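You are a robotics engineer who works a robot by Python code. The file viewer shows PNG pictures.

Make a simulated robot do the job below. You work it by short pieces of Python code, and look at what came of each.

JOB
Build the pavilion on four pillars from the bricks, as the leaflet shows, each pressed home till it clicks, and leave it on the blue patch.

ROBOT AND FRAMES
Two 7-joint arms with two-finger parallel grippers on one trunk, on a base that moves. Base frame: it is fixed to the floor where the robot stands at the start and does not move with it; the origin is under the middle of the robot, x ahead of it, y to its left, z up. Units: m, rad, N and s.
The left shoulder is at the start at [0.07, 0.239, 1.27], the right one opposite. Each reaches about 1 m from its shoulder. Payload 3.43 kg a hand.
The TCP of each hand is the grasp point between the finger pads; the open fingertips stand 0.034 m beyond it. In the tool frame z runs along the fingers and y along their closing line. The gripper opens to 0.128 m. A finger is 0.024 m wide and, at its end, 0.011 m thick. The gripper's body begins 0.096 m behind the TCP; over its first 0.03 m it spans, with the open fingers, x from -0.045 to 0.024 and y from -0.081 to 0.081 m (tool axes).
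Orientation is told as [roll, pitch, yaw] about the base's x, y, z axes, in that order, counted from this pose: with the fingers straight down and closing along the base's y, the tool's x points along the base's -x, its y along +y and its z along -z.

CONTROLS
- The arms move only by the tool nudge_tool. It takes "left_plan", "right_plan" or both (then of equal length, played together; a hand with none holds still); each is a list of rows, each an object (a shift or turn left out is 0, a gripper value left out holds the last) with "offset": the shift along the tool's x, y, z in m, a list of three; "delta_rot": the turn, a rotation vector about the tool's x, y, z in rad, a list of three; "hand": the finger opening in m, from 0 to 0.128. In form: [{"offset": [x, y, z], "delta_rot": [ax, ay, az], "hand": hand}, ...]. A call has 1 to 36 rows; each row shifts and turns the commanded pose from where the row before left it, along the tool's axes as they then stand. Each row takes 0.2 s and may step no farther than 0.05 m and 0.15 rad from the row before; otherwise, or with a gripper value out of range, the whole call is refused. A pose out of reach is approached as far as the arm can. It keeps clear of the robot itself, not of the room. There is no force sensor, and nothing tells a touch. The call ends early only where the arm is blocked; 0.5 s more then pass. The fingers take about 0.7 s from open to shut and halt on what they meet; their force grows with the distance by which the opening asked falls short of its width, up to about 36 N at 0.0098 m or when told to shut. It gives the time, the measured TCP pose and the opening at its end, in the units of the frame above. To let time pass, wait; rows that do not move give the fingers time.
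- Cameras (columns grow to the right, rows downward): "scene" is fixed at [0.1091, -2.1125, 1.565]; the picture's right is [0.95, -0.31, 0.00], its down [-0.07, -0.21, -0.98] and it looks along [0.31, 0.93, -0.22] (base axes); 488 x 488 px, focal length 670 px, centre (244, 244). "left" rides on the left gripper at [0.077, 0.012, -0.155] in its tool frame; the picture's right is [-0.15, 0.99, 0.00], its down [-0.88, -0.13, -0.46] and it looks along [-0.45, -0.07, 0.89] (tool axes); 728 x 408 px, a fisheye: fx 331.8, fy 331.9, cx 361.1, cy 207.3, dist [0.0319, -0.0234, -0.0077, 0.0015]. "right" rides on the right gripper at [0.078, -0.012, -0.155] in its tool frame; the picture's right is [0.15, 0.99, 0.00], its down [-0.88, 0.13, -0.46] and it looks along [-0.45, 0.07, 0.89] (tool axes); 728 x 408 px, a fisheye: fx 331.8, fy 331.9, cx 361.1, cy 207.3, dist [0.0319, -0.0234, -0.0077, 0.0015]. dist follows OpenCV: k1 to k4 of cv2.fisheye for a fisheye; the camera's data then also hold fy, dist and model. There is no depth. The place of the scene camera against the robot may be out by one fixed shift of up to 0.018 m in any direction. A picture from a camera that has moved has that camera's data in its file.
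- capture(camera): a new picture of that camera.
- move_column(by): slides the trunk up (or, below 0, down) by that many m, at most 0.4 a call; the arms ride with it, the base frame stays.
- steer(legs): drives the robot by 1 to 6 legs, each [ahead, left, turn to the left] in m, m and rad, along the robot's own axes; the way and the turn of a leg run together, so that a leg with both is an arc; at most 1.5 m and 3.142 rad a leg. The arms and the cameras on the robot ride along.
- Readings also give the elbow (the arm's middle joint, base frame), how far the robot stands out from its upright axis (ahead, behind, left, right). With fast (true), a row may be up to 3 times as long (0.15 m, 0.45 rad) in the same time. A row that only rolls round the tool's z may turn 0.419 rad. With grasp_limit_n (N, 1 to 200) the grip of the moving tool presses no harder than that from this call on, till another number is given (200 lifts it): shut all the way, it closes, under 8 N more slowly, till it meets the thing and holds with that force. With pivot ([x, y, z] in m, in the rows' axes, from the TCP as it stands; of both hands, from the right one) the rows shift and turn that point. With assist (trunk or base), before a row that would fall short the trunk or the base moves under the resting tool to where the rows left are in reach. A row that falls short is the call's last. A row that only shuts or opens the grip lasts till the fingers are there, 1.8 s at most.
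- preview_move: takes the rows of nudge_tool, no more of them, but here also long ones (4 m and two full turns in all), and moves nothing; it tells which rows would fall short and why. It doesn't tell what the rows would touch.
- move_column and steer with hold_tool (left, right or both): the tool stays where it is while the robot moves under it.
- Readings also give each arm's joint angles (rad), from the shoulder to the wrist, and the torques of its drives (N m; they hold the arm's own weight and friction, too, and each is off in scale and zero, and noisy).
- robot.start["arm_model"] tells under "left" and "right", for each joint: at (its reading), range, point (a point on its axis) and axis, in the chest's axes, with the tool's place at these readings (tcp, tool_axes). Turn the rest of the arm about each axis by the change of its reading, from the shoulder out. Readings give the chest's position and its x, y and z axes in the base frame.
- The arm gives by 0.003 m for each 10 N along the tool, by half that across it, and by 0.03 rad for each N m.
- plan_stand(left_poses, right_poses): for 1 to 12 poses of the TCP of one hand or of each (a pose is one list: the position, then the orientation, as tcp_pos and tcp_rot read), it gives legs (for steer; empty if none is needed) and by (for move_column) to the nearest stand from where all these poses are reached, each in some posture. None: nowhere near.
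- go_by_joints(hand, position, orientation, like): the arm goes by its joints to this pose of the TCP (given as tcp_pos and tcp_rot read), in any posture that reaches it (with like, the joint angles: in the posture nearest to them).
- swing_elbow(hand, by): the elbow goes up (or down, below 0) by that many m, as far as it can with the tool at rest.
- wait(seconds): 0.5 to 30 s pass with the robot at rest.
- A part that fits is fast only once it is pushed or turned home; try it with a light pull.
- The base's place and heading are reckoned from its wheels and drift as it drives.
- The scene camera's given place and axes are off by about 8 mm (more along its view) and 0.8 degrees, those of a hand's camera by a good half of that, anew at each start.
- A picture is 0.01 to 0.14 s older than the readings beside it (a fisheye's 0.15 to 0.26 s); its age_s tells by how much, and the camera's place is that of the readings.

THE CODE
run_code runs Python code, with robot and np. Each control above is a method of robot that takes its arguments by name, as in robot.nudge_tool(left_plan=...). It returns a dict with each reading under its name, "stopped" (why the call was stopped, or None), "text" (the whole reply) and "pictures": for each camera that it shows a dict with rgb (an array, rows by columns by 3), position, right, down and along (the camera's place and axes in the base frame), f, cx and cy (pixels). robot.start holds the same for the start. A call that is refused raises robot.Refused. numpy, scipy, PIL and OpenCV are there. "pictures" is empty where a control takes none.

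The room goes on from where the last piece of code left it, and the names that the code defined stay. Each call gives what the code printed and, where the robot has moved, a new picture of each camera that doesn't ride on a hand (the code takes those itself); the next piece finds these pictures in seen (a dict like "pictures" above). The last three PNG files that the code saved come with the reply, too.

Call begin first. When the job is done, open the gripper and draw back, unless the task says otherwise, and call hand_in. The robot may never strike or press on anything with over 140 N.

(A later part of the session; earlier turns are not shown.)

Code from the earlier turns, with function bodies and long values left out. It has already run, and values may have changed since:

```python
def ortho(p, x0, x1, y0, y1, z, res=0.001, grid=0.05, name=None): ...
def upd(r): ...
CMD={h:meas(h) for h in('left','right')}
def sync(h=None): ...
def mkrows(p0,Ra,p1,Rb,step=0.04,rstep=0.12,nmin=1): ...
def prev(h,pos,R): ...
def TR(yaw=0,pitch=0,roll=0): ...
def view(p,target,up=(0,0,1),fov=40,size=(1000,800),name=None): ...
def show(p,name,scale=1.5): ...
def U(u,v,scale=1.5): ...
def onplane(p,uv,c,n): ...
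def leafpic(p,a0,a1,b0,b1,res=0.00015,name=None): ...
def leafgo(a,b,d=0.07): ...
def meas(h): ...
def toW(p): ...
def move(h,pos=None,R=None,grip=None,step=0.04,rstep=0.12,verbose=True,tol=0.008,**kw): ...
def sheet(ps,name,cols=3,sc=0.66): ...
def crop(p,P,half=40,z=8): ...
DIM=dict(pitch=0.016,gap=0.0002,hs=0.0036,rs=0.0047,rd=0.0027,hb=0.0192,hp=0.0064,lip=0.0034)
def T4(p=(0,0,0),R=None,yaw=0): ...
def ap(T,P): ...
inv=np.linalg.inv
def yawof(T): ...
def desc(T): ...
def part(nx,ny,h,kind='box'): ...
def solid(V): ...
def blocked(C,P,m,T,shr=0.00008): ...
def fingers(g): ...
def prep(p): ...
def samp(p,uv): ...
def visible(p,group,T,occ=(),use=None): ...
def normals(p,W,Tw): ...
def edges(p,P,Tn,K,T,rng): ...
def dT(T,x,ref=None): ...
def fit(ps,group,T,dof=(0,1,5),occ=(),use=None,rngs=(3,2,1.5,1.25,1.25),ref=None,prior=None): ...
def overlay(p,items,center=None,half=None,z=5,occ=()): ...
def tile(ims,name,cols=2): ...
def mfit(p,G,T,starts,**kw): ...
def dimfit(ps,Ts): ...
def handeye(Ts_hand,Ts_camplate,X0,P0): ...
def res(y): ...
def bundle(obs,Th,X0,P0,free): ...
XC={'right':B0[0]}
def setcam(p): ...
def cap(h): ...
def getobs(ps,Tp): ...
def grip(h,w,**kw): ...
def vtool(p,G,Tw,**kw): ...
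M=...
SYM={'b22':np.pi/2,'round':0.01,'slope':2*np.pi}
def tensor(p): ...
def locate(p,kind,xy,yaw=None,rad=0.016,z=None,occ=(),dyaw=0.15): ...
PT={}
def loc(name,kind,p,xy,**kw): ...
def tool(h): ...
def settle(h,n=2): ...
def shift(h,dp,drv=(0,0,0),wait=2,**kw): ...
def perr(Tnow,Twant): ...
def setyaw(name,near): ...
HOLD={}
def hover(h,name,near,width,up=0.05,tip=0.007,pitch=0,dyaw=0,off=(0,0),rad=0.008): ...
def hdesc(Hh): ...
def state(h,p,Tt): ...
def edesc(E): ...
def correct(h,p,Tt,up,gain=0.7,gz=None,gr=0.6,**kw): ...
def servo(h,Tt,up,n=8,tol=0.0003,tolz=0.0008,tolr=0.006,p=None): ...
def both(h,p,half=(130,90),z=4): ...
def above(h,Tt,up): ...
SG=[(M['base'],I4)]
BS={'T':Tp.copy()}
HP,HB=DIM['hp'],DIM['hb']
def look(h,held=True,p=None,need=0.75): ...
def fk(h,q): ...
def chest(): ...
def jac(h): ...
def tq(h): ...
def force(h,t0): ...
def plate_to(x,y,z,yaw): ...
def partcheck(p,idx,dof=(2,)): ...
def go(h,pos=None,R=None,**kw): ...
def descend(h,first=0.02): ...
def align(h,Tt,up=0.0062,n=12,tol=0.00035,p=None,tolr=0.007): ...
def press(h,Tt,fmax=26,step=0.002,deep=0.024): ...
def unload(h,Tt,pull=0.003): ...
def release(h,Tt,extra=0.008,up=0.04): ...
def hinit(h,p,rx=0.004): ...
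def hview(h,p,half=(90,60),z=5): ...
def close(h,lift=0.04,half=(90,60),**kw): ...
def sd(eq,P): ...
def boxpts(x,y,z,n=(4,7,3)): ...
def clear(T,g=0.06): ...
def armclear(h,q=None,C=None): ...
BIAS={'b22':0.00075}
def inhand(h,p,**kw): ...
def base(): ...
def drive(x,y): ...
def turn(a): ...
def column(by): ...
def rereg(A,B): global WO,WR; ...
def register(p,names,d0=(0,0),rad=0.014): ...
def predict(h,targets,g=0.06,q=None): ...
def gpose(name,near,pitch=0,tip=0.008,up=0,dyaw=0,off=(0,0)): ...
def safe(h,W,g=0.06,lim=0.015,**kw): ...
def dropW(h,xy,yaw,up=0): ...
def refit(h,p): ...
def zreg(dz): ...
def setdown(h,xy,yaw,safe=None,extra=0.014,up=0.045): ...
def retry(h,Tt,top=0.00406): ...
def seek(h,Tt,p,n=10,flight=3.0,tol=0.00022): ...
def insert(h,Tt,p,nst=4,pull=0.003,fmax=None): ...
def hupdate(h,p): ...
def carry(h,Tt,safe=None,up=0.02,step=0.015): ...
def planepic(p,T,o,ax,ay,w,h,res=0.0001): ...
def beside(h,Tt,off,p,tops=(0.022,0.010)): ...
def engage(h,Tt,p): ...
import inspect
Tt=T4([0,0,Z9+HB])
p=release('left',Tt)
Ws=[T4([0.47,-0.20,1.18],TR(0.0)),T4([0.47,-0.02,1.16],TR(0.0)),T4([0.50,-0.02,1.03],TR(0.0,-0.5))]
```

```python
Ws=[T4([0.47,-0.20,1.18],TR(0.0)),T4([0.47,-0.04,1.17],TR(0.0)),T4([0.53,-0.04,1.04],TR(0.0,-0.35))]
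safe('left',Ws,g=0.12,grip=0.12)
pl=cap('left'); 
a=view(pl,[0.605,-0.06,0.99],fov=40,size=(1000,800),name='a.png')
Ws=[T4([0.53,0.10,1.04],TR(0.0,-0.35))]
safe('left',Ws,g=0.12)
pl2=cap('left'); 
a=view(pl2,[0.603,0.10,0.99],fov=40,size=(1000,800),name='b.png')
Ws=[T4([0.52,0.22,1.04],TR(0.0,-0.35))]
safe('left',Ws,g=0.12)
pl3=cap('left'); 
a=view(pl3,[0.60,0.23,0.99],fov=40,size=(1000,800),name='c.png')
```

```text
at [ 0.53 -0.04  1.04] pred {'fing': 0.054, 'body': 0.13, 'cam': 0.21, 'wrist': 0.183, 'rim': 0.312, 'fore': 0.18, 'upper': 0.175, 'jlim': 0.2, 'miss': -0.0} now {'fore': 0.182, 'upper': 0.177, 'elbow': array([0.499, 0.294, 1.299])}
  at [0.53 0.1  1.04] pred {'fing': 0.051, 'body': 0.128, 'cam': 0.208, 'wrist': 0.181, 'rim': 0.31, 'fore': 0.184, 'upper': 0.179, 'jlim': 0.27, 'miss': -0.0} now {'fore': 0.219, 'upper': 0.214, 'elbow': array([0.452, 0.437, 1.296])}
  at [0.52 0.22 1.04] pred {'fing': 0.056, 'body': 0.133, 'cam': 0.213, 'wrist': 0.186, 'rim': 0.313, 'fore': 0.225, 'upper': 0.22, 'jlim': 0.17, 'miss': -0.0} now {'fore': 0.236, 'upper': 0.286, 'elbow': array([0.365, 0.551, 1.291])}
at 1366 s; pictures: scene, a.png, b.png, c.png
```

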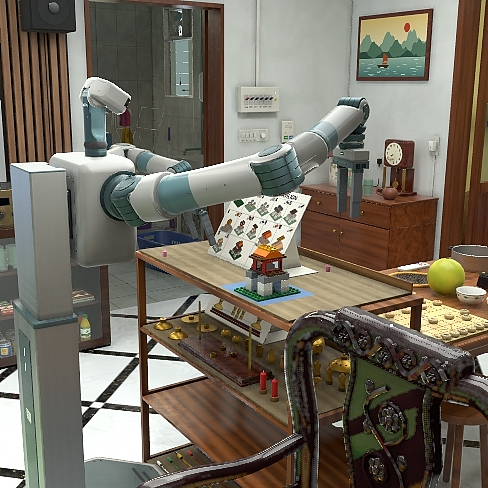

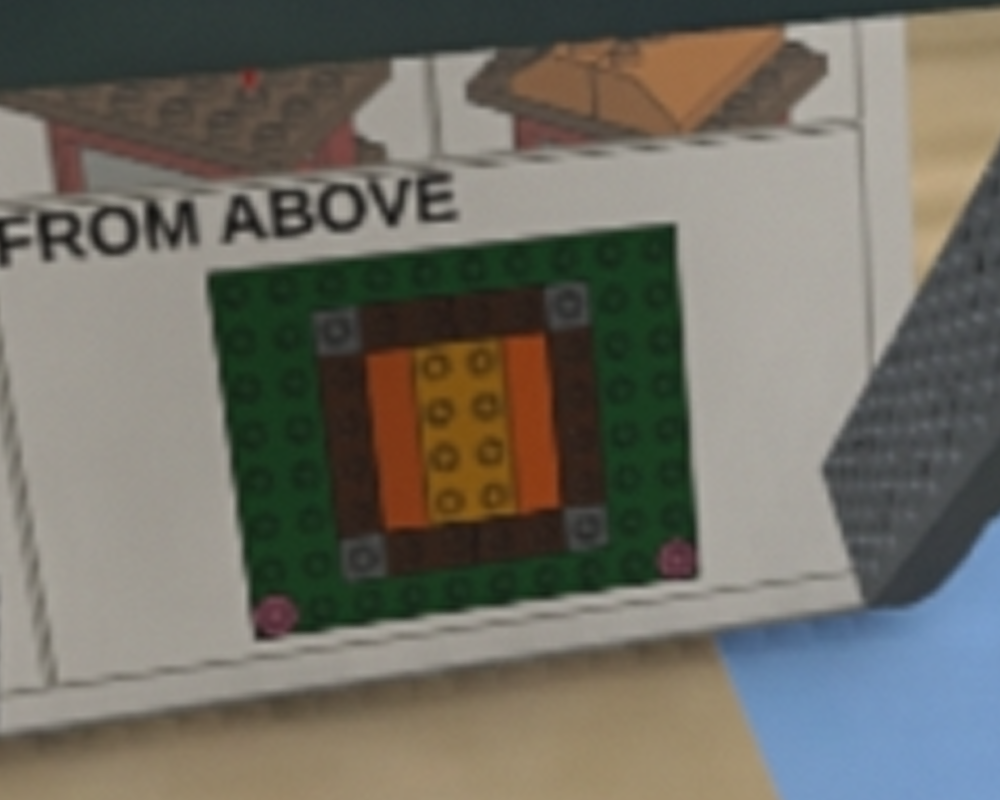

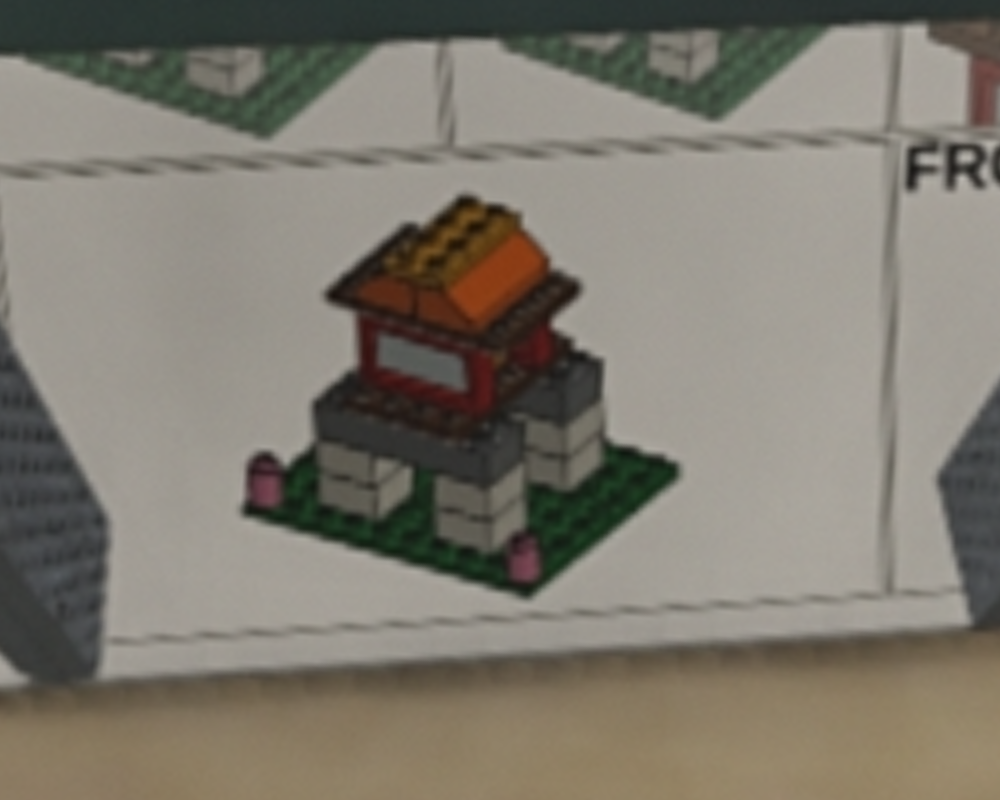

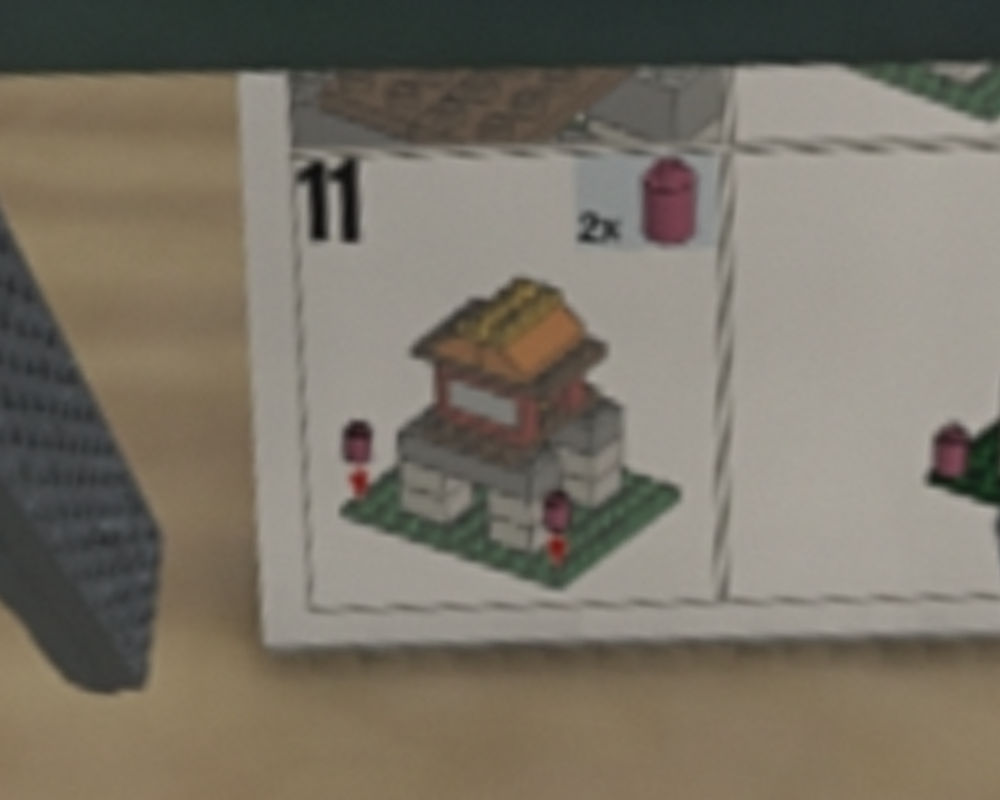

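```python
Ws=[T4([0.46,0.28,1.08],TR(0.0))]
safe('left',Ws,g=0.04,grip=0.04)
print(predict('left',[gpose('k2',0.0,tip=0.007,up=0.05),gpose('k2',0.0,tip=0.007)],0.04))
p,im0=hover('left','k2',0.0,0.036,tip=0.007)
show(p,'l.png')
print(PT['k2'])
```

```text
at [0.46 0.28 1.08] pred {'fing': 0.073, 'body': 0.144, 'cam': 0.225, 'wrist': 0.195, 'rim': 0.33, 'fore': 0.238, 'upper': 0.294, 'jlim': 0.17, 'miss': -0.0} now {'fore': 0.247, 'upper': 0.339, 'elbow': array([0.315, 0.59 , 1.311])}
({'fing': 0.119, 'body': 0.153, 'cam': 0.239, 'wrist': 0.19, 'rim': 0.396, 'fore': 0.222, 'upper': 0.344, 'jlim': 0.16, 'miss': -0.0}, array([ 1.59,  1.19, -1.75,  2.34, -1.68,  1.45, -1.97]), array([0.266, 0.622, 1.264]))
k2 xyz mm [423.73 326.26 943.85] rpy deg [0. 0. 0.] {'n': 71, 'good': 0.83, 'med': 0.22}
('round', array([[1.    , 0.    , 0.    , 0.4237],
       [0.    , 1.    , 0.    , 0.3263],
       [0.    , 0.    , 1.    , 0.9439],
       [0.    , 0.    , 0.    , 1.    ]]))
at 1372 s; pictures: scene, l.png
```

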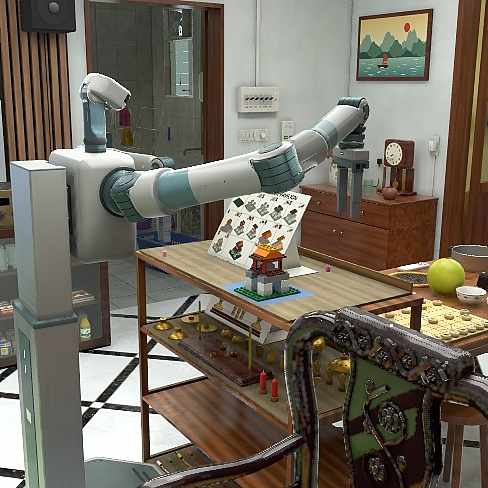

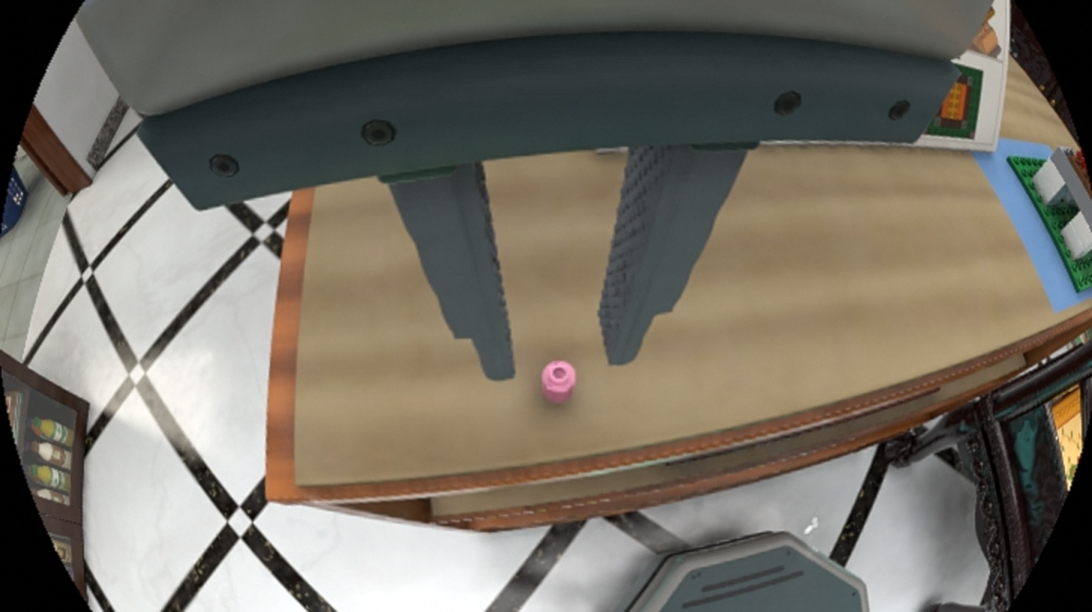

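```python
p=descend('left')
show(p,'l.png')
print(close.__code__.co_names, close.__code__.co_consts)
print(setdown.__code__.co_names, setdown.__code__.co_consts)
print(SYM)
```

```text
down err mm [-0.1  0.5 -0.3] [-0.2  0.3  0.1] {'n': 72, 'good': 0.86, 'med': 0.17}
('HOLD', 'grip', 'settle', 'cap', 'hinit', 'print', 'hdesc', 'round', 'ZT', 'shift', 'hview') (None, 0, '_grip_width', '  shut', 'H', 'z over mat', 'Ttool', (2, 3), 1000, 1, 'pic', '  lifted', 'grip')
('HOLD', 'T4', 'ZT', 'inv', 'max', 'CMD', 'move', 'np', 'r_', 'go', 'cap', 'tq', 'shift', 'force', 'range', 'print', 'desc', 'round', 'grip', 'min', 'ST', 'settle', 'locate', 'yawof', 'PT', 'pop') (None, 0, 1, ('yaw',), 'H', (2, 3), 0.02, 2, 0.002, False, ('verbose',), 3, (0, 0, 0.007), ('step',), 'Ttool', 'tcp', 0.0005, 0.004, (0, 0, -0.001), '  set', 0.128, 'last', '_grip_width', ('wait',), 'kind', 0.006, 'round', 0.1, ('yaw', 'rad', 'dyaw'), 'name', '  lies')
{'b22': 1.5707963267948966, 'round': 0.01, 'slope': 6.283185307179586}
at 1376 s; pictures: scene, l.png
```

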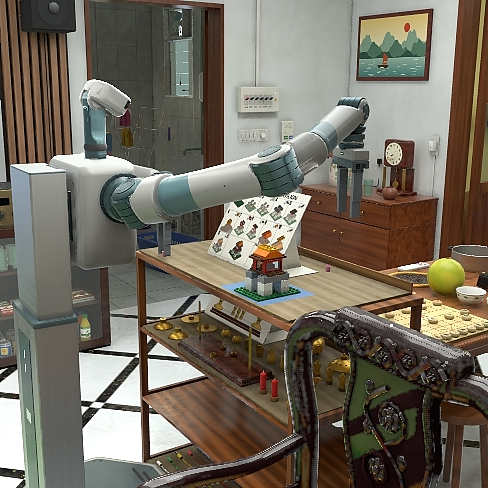

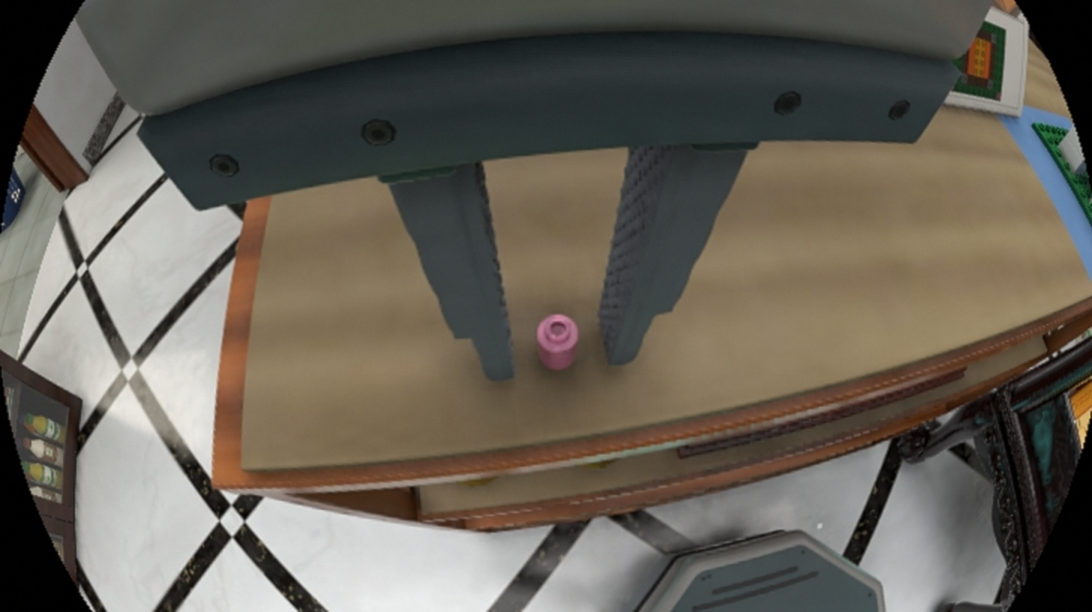

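```python
p,im=close('left',lift=0.03,half=(40,35))
tile([im],'a.png',1)
show(p,'l.png')
```

```text
shut 0.0145 xyz mm [-0.63  0.27 40.95] rot deg [ 0.09 -0.2   0.  ] {'n': 44, 'good': 0.86, 'med': 0.24} z over mat 0.8
  lifted 0.0145 xyz mm [-0.78  0.2  41.1 ] rot deg [ 0.1  -0.18  0.  ] {'n': 47, 'good': 0.7, 'med': 0.32}
at 1378 s; pictures: scene, a.png, l.png
```

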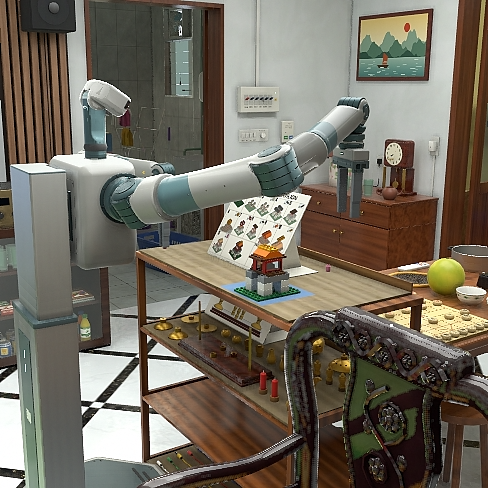

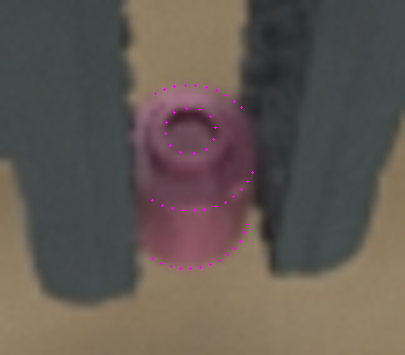

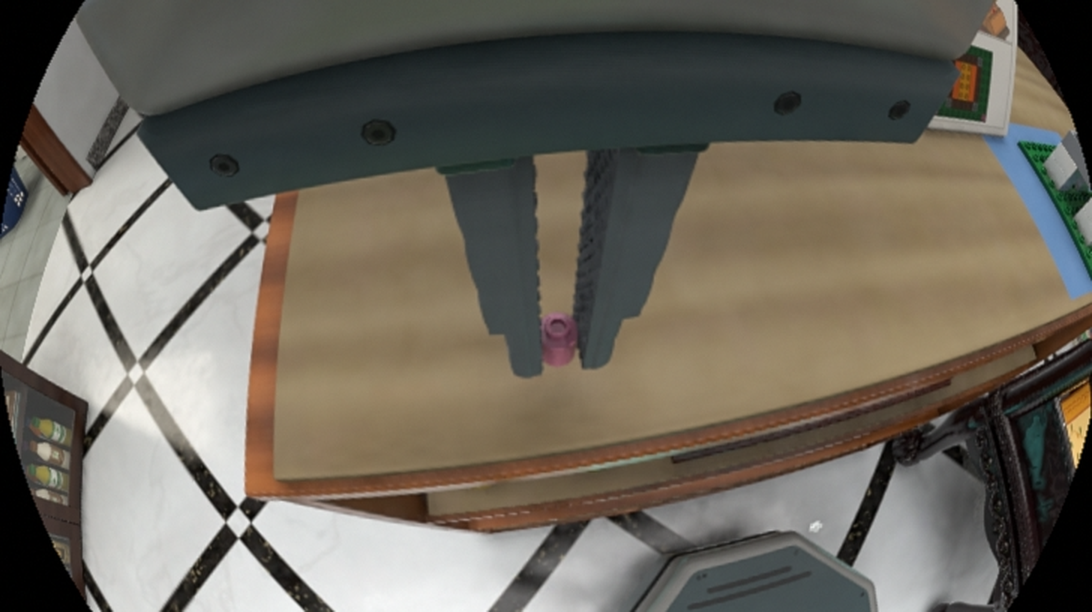

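```python
print(np.round(CMD['left'][1],3)); print(np.round(HOLD['left']['H'],4))
Tpart=T4(CMD['left'][0],CMD['left'][1])@HOLD['left']['H']
print(np.round(Tpart,4), yawof(Tpart))
safe('left',[T4([0.47,0.25,1.04],TR(0.0)),T4([0.48,-0.03,1.04],TR(0.0))],g=0.016,step=0.02)
p=cap('left'); show(p,'l.png')
```

```text
[[-1.    -0.002  0.001]
 [-0.002  1.     0.004]
 [-0.001  0.004 -1.   ]]
[[-1.      0.      0.0031 -0.0008]
 [ 0.      1.     -0.0017  0.0002]
 [-0.0031 -0.0017 -1.      0.0411]
 [ 0.      0.      0.      1.    ]]
[[ 1.     -0.0022 -0.0038  0.4243]
 [ 0.0022  1.     -0.006   0.3266]
 [ 0.0038  0.006   1.      0.9729]
 [ 0.      0.      0.      1.    ]] 0.002178171905035386
  (corrected [-1.1  0.2 -3. ] [0.005 0.004 0.002] )
  at [ 0.48 -0.03  1.04] pred {'fing': 0.104, 'body': 0.138, 'cam': 0.223, 'wrist': 0.174, 'rim': 0.372, 'fore': 0.18, 'upper': 0.175, 'jlim': 0.15, 'miss': -0.0} now {'fore': 0.182, 'upper': 0.177, 'elbow': array([0.495, 0.306, 1.293])}
at 1386 s; pictures: scene, l.png
```

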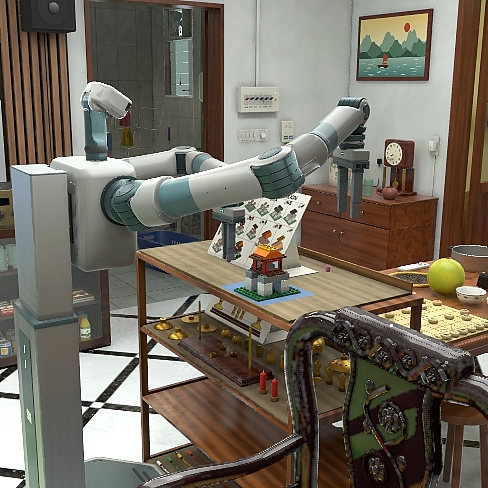

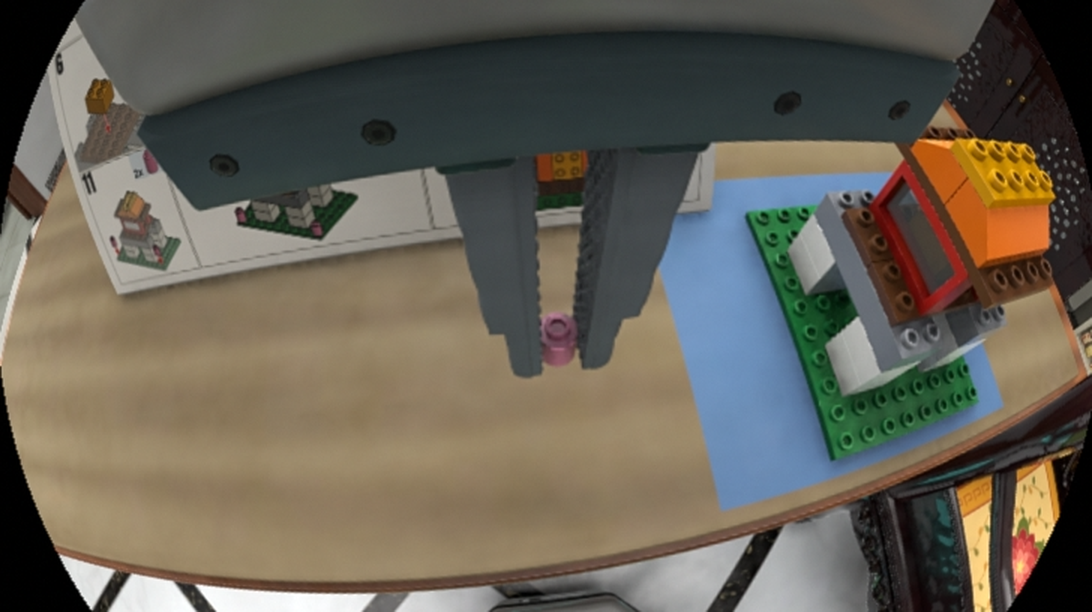

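```python
p=setdown('left',(0.48,-0.03),0.0,safe=1.02,extra=0.02,up=0.045)
show(p if p is not None else cap('left'),'l.png')
print(PT)
```

```text
set xyz mm [479.37 -30.39 943.54] rpy deg [ 0.32 -0.03 -0.15] [-0.8  1.8  5.2]
  lies xyz mm [479.84 -31.45 943.85] rpy deg [ 0.    0.   -0.15] {'n': 72, 'good': 0.74, 'med': 0.18}
{'k1': ('round', array([[ 1.    ,  0.    ,  0.    ,  0.8088],
       [ 0.    ,  1.    ,  0.    , -0.147 ],
       [ 0.    ,  0.    ,  1.    ,  0.9439],
       [ 0.    ,  0.    ,  0.    ,  1.    ]])), 'k2': ('round', array([[ 1.    ,  0.0027,  0.    ,  0.4798],
       [-0.0027,  1.    ,  0.    , -0.0315],
       [ 0.    ,  0.    ,  1.    ,  0.9439],
       [ 0.    ,  0.    ,  0.    ,  1.    ]]))}
at 1392 s; pictures: scene, l.png
```

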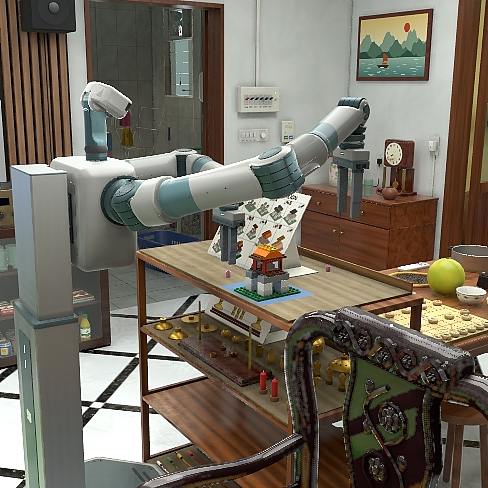

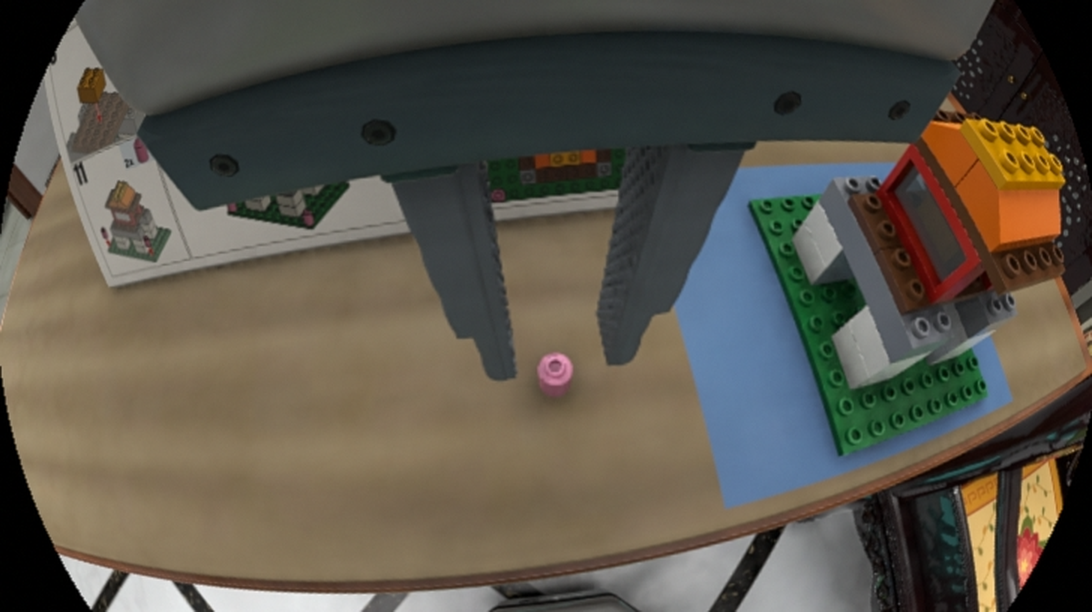

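```python
safe('left',[T4([0.47,0.0,1.10],TR(0.0)),T4([0.47,0.33,1.15],TR(0.0))],g=0.036)
Ws=[T4([0.48,-0.40,1.19],TR(0.0)),T4([0.48,-0.03,1.18],TR(0.0)),T4([0.48,-0.03,1.06],TR(0.0))]
safe('right',Ws,g=0.036,grip=0.036)
p,im0=hover('right','k2',0.0,0.036,tip=0.007)
show(p,'l.png')
```

```text
at [0.47 0.33 1.15] pred {'fing': 0.11, 'body': 0.144, 'cam': 0.229, 'wrist': 0.18, 'rim': 0.375, 'fore': 0.183, 'upper': 0.178, 'jlim': 0.23, 'miss': -0.0} now {'fore': 0.271, 'upper': 0.364, 'elbow': array([0.287, 0.608, 1.314])}
  at [ 0.48 -0.03  1.06] pred {'fing': 0.114, 'body': 0.148, 'cam': 0.233, 'wrist': 0.184, 'rim': 0.31, 'fore': 0.217, 'upper': 0.254, 'jlim': 0.1, 'miss': -0.0} now {'fore': 0.221, 'upper': 0.254, 'elbow': array([ 0.463, -0.36 ,  1.374])}
k2 xyz mm [479.85 -30.61 943.85] rpy deg [0. 0. 0.] {'n': 72, 'good': 0.82, 'med': 0.19}
at 1407 s; pictures: scene, l.png
```

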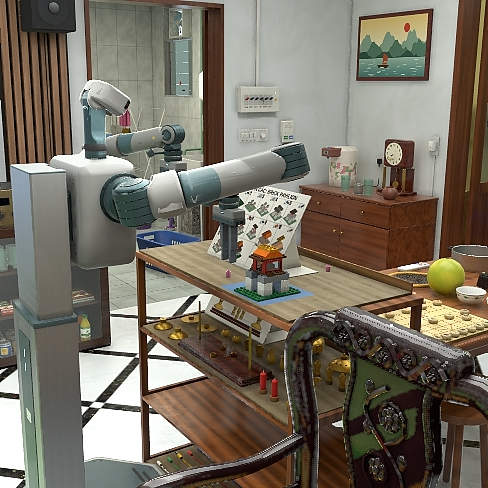

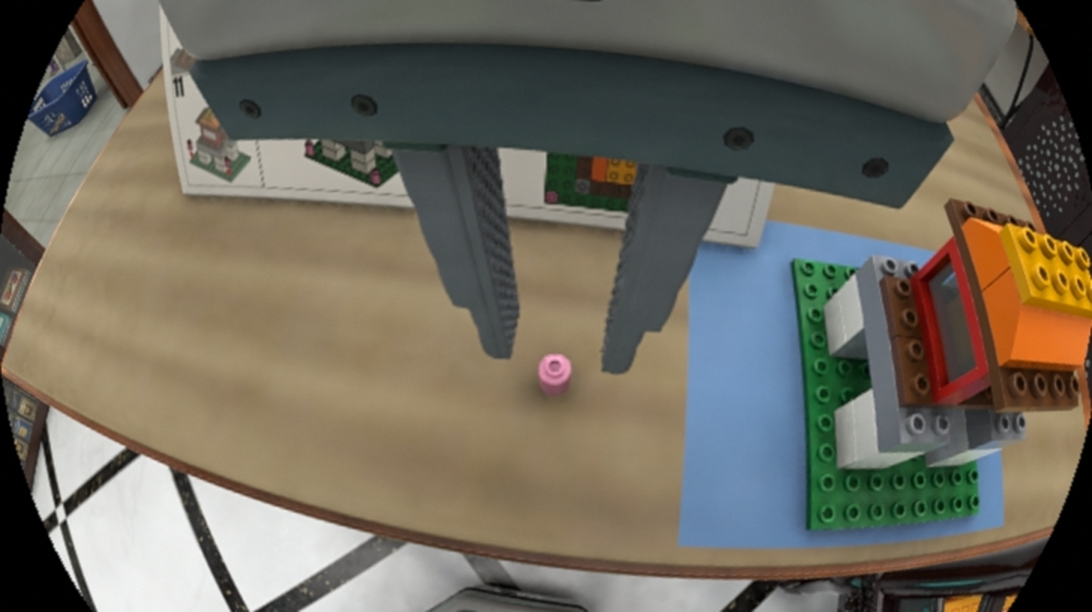

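```python
p=descend('right')
p,im=close('right',lift=0.03,half=(40,35))
tile([im],'a.png',1)
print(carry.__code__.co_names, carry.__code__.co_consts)
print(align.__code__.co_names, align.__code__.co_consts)
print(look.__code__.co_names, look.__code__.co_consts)
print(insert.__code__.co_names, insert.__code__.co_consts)
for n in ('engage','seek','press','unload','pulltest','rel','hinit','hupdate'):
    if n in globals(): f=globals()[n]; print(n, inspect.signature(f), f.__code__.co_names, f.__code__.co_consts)
```

```text
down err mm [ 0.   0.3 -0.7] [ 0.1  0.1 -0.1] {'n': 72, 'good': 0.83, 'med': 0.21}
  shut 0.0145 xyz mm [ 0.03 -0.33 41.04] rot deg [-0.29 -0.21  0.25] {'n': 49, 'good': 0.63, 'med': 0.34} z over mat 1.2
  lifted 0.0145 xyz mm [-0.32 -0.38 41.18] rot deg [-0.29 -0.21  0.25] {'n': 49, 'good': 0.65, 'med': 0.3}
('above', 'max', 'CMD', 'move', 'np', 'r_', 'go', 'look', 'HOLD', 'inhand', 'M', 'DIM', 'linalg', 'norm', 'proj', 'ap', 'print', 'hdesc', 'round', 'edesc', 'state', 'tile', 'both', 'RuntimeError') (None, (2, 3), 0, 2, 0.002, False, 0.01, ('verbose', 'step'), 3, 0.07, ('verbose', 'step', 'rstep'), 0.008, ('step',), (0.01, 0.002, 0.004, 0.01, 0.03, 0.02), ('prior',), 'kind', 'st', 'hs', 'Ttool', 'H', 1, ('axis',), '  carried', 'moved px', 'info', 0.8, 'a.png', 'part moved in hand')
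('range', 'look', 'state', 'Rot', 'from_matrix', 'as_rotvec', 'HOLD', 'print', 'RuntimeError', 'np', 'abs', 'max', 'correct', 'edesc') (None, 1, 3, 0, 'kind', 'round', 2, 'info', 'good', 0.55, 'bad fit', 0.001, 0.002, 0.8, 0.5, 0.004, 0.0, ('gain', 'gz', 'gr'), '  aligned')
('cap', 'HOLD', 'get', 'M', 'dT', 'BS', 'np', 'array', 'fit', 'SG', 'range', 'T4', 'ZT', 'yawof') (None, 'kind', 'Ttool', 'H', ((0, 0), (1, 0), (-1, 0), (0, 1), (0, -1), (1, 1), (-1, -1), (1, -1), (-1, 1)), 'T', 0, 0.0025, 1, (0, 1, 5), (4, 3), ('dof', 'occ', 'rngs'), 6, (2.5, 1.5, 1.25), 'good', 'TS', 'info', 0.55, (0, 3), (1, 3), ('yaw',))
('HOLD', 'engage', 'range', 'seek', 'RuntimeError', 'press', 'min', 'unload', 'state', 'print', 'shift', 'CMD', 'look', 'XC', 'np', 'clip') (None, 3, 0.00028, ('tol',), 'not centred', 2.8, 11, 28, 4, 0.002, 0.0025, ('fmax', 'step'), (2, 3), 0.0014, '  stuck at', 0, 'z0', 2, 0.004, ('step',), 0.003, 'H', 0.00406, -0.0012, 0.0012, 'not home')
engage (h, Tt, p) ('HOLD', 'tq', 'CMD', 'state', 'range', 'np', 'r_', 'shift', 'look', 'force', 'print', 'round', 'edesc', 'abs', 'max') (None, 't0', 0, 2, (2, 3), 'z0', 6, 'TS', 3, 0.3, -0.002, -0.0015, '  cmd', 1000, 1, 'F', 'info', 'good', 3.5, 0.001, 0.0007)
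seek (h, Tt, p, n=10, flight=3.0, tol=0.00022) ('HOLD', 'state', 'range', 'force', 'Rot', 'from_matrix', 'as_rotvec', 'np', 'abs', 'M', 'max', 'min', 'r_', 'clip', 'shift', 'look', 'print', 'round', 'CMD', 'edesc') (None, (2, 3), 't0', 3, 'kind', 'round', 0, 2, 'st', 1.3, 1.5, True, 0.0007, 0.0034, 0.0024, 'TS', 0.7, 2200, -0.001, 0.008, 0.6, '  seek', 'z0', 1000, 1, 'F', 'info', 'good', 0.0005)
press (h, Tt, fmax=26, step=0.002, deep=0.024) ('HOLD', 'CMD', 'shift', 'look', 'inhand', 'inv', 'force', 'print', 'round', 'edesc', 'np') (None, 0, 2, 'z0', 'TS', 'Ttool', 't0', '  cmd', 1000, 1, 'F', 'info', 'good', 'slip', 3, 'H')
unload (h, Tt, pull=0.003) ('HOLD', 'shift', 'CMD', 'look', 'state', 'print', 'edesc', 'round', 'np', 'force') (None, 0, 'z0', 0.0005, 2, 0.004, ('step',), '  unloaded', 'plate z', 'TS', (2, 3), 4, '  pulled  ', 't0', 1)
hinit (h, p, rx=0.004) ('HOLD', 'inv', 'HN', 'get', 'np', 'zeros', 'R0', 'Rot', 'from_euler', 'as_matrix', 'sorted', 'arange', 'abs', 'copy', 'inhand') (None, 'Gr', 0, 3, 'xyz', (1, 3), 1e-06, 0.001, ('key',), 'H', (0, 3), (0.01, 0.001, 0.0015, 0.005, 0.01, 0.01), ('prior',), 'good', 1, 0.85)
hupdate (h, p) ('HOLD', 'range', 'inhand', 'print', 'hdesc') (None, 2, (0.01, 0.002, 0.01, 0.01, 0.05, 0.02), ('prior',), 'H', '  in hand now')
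at 1412 s; pictures: scene, a.png
```

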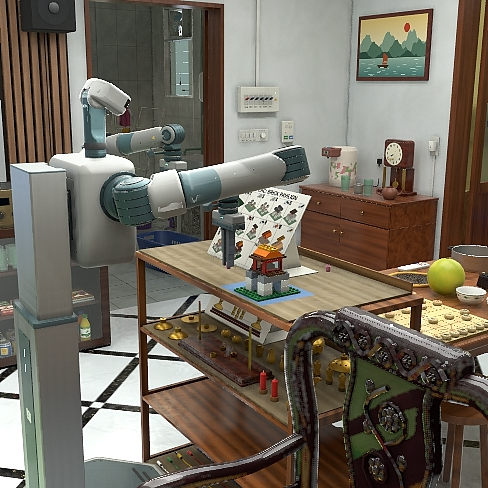

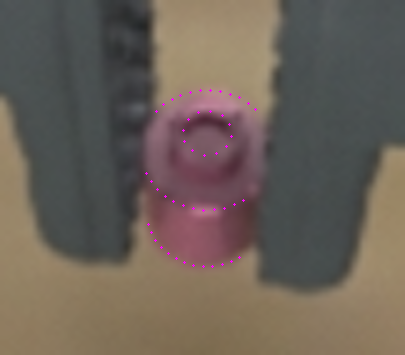

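```python
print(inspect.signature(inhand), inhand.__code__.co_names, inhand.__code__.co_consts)
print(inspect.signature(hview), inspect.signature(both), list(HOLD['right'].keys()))
H0=HOLD['right']['H'].copy(); print(np.round(H0,4))
for z in (0.040,0.0412,0.0422,0.0435):
    Hh=H0.copy(); Hh[0,3]-= (z-H0[2,3])*0.40; Hh[2,3]=z; HOLD['right']['H']=Hh
    r=inhand('right',p,prior=(0.01,0.002,0.00002,0.003,0.003,0.003))
    print(z, hdesc(r[0]), r[1] if len(r)>1 else '')
HOLD['right']['H']=H0
m=M['round']; print({k:(v.shape if hasattr(v,'shape') else v) for k,v in m.items() if k not in('E',)}); print(DIM)
```

```text
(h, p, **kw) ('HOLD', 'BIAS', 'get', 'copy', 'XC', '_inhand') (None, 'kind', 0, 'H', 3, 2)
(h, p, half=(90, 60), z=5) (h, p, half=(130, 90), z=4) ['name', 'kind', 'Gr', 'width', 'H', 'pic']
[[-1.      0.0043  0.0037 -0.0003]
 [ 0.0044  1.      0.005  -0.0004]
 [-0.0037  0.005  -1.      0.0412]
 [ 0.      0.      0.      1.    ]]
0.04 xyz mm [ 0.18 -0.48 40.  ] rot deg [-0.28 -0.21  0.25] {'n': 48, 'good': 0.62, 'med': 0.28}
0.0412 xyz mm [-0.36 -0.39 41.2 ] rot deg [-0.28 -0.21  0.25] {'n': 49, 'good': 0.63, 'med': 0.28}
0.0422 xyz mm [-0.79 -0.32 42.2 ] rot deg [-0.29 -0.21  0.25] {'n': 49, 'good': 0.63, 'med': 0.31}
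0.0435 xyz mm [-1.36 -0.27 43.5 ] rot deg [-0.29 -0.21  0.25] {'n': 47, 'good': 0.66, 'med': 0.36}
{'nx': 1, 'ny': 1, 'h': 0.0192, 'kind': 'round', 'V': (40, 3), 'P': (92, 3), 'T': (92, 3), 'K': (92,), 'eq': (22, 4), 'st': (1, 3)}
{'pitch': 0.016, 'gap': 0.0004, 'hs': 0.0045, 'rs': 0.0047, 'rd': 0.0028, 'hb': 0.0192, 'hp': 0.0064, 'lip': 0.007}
at 1412 s; pictures: none, as the robot has not moved
```

```python
print(BIAS,XC)
z=0.0419
Hh=H0.copy(); Hh[0,3]-= (z-H0[2,3])*0.42; Hh[2,3]=z; HOLD['right']['H']=Hh
r=inhand('right',p,prior=(0.01,0.002,0.00002,0.003,0.003,0.003)); HOLD['right']['H']=r[0]; print(hdesc(r[0]),r[1])
p=look('right'); print(np.round(p['TS'][:3,3],4), p['info'])
Tt=T4([-0.072,-0.056,HP])
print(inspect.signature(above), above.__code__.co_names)
Wt=BS['T']@Tt@inv(HOLD['right']['H']); print(np.round(Wt,4))
Ws=[T4([0.46,-0.03,1.17],TR(0.0)),T4([Wt[0,3]-0.01,Wt[1,3]-0.01,1.17],Wt[:3,:3]),T4([Wt[0,3]-0.01,Wt[1,3]-0.01,1.06],Wt[:3,:3])]
print(predict('right',Ws+[Wt],0.016))
```

```text
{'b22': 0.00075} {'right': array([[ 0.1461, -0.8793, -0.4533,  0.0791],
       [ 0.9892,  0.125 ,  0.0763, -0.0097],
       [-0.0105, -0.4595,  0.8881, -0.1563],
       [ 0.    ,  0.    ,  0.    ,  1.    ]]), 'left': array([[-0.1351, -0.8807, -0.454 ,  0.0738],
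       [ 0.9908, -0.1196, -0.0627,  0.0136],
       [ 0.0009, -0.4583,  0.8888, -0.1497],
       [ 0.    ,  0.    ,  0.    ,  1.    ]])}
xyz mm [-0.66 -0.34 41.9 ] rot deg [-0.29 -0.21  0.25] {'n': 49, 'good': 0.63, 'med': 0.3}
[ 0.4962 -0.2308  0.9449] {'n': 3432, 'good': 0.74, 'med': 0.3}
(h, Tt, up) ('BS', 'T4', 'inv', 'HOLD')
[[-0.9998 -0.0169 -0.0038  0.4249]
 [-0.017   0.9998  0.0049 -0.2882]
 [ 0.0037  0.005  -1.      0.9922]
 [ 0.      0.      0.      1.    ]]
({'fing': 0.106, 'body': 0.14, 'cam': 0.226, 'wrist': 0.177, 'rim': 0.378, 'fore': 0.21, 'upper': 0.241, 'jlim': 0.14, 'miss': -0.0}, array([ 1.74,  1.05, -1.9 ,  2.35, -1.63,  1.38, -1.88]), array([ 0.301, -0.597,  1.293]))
at 1412 s; pictures: none, as the robot has not moved
```

```python
def sclear(Tw,g):
    # gripper boxes against the placed parts
    def bx(xr,yr,zr,n): 
        return np.array([[a,b,c] for a in np.linspace(*xr,n[0]) for b in np.linspace(*yr,n[1]) for c in np.linspace(*zr,n[2])])
    G={'tip':np.vstack([bx((-0.012,0.012),sorted((s*g/2,s*(g/2+0.011))),(0.005,0.034),(5,3,6)) for s in(1,-1)]),
       'fing':np.vstack([bx((-0.014,0.014),sorted((s*g/2,s*(g/2+0.022))),(-0.096,0.005),(5,4,21)) for s in(1,-1)]),
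       'body':bx((-0.045,0.028),(-0.083,0.083),(-0.16,-0.096),(15,33,5)),
       'cam':bx((0.03,0.11),(-0.04,0.04),(-0.18,-0.13),(9,9,3))}
    out={}
    for k,Pp in G.items():
        Q=ap(inv(BS['T'])@Tw,Pp); best=9
        for s in SG[1:]:
            m,Ts=s[0],s[1]
            q=ap(inv(Ts),Q); lo=m['V'].min(0); hi=m['V'].max(0)+[0,0,0.0045]
            d=np.linalg.norm(np.maximum(0,np.maximum(lo-q,q-hi)),axis=1).min(); best=min(best,d)
        out[k]=round(best*1000,1)
    return out
print(type(SG[0]),len(SG[0]),SG[0][0]['kind'])
print(sclear(Wt,0.0145),sclear(Wt,0.028))
Wf=BS['T']@T4([0.072,-0.056,HP])@inv(HOLD['right']['H']); print(sclear(Wf,0.0145),sclear(Wf,0.028))
Ws=[T4([0.46,-0.03,1.17],TR(0.0)),T4([Wt[0,3]-0.012,Wt[1,3]-0.012,1.17],Wt[:3,:3]),T4([Wt[0,3]-0.012,Wt[1,3]-0.012,1.07],Wt[:3,:3])]
safe('right',Ws,g=0.016,step=0.02)
p=look('right'); print(np.round(p['TS'][:3,3],4), p['info'])
show(p,'l.png')
```

```text
<class 'tuple'> 2 box
{'tip': np.float64(12.6), 'fing': np.float64(10.3), 'body': np.float64(5.4), 'cam': np.float64(79.9)} {'tip': np.float64(12.6), 'fing': np.float64(10.3), 'body': np.float64(5.4), 'cam': np.float64(79.9)}
{'tip': np.float64(11.6), 'fing': np.float64(9.7), 'body': np.float64(13.4), 'cam': np.float64(33.4)} {'tip': np.float64(11.6), 'fing': np.float64(9.7), 'body': np.float64(13.4), 'cam': np.float64(33.4)}
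  at [ 0.413 -0.3    1.07 ] pred {'fing': 0.106, 'body': 0.14, 'cam': 0.226, 'wrist': 0.177, 'rim': 0.378, 'fore': 0.21, 'upper': 0.241, 'jlim': 0.13, 'miss': -0.0} now {'fore': 0.289, 'upper': 0.406, 'elbow': array([ 0.273, -0.611,  1.326])}
[ 0.4955 -0.2319  0.9443] {'n': 1747, 'good': 0.71, 'med': 0.25}
at 1421 s; pictures: scene, l.png
```

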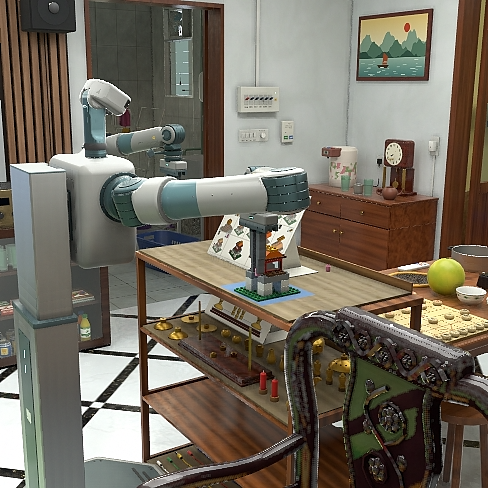

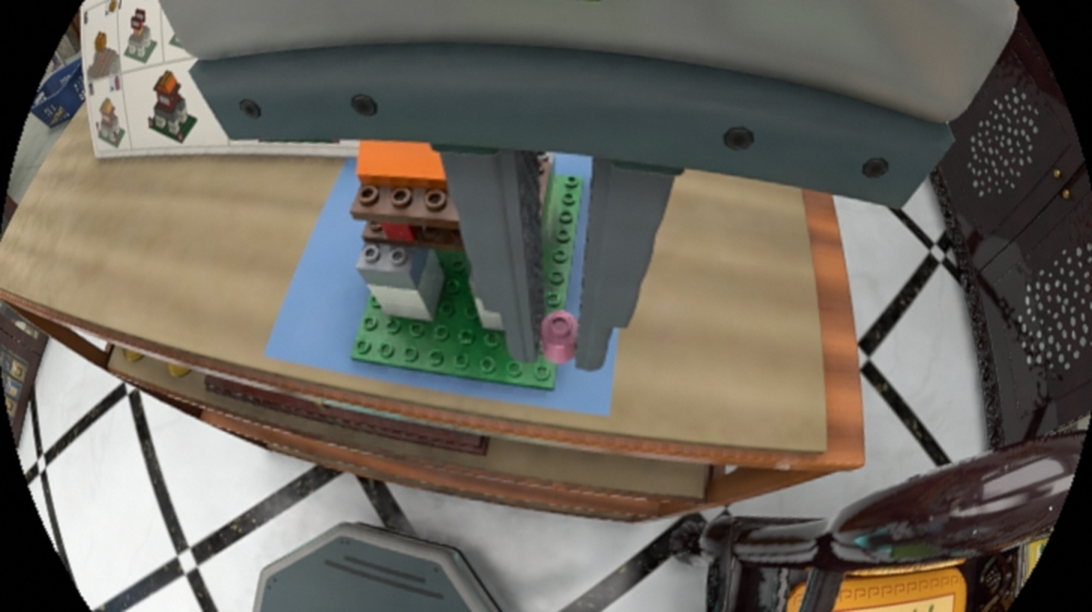

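```python
Wt=above('right',Tt,0.022)
go('right',Wt[:3,3]+[-0.008,-0.006,0],Wt[:3,:3],step=0.012)
p=look('right'); print(np.round(p['TS'][:3,3],4), p['info'])
p=carry('right',Tt,safe=Wt[2,3],up=0.018,step=0.006)
tile([both('right',p,half=(110,70),z=5)],'a.png',1)
show(p,'l.png')
```

```text
[ 0.4949 -0.2324  0.9435] {'n': 1077, 'good': 0.74, 'med': 0.26}
  carried xyz mm [-0.58 -0.26 42.17] rot deg [-0.25  0.5   0.25] {'n': 49, 'good': 0.73, 'med': 0.24} moved px 0.17 d mm [-0.84 -1.37 16.72] deg [-0.14 -0.64 -0.07] {'n': 1266, 'good': 0.79, 'med': 0.24}
at 1425 s; pictures: scene, a.png, l.png
```

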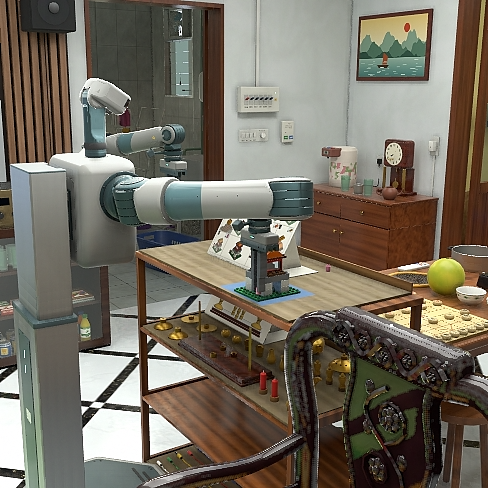

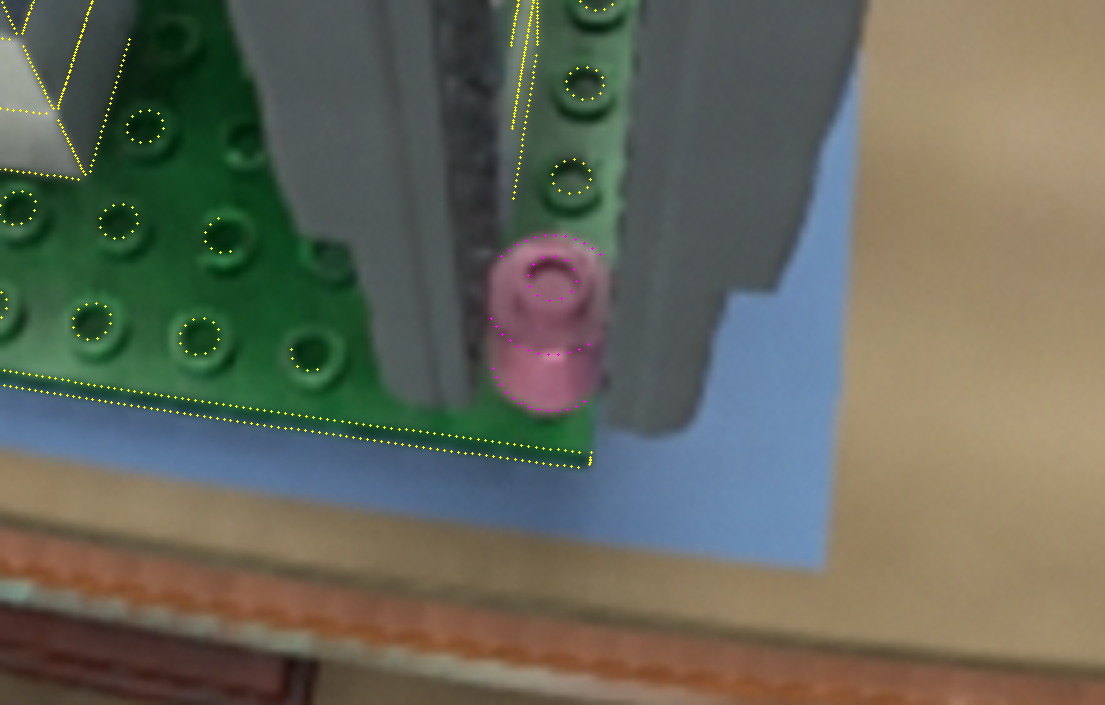

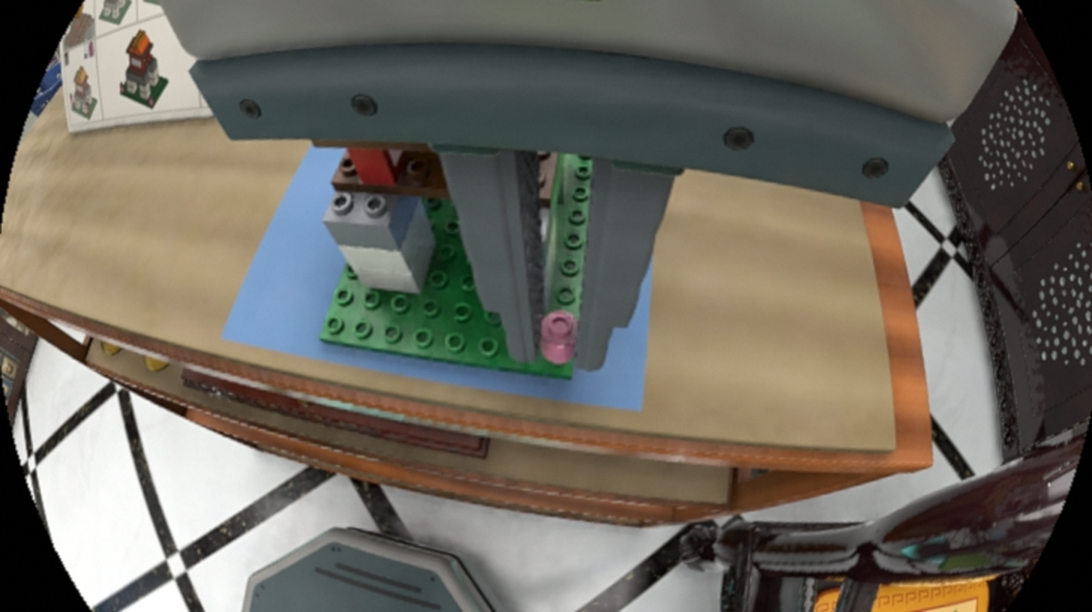

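```python
print(hdesc(HOLD['right']['H']))
Hh=HOLD['right']['H'].copy(); Hh[:3,:3]=H0[:3,:3]; HOLD['right']['H']=Hh
r=inhand('right',p,prior=(0.01,0.002,0.00002,0.002,0.002,0.002)); HOLD['right']['H']=r[0]; print(hdesc(r[0]),r[1])
p=align('right',Tt,up=0.0062,tolr=0.01)
tile([both('right',p,half=(110,70),z=5)],'a.png',1)
```

```text
xyz mm [-0.66 -0.34 41.9 ] rot deg [-0.29 -0.21  0.25]
xyz mm [-0.66 -0.3  41.9 ] rot deg [-0.29 -0.21  0.25] {'n': 49, 'good': 0.61, 'med': 0.37}
  aligned 3 d mm [ 0.03 -0.08  6.69] deg [-0.01 -0.   -0.07] {'n': 1147, 'good': 0.72, 'med': 0.26}
at 1427 s; pictures: scene, a.png
```

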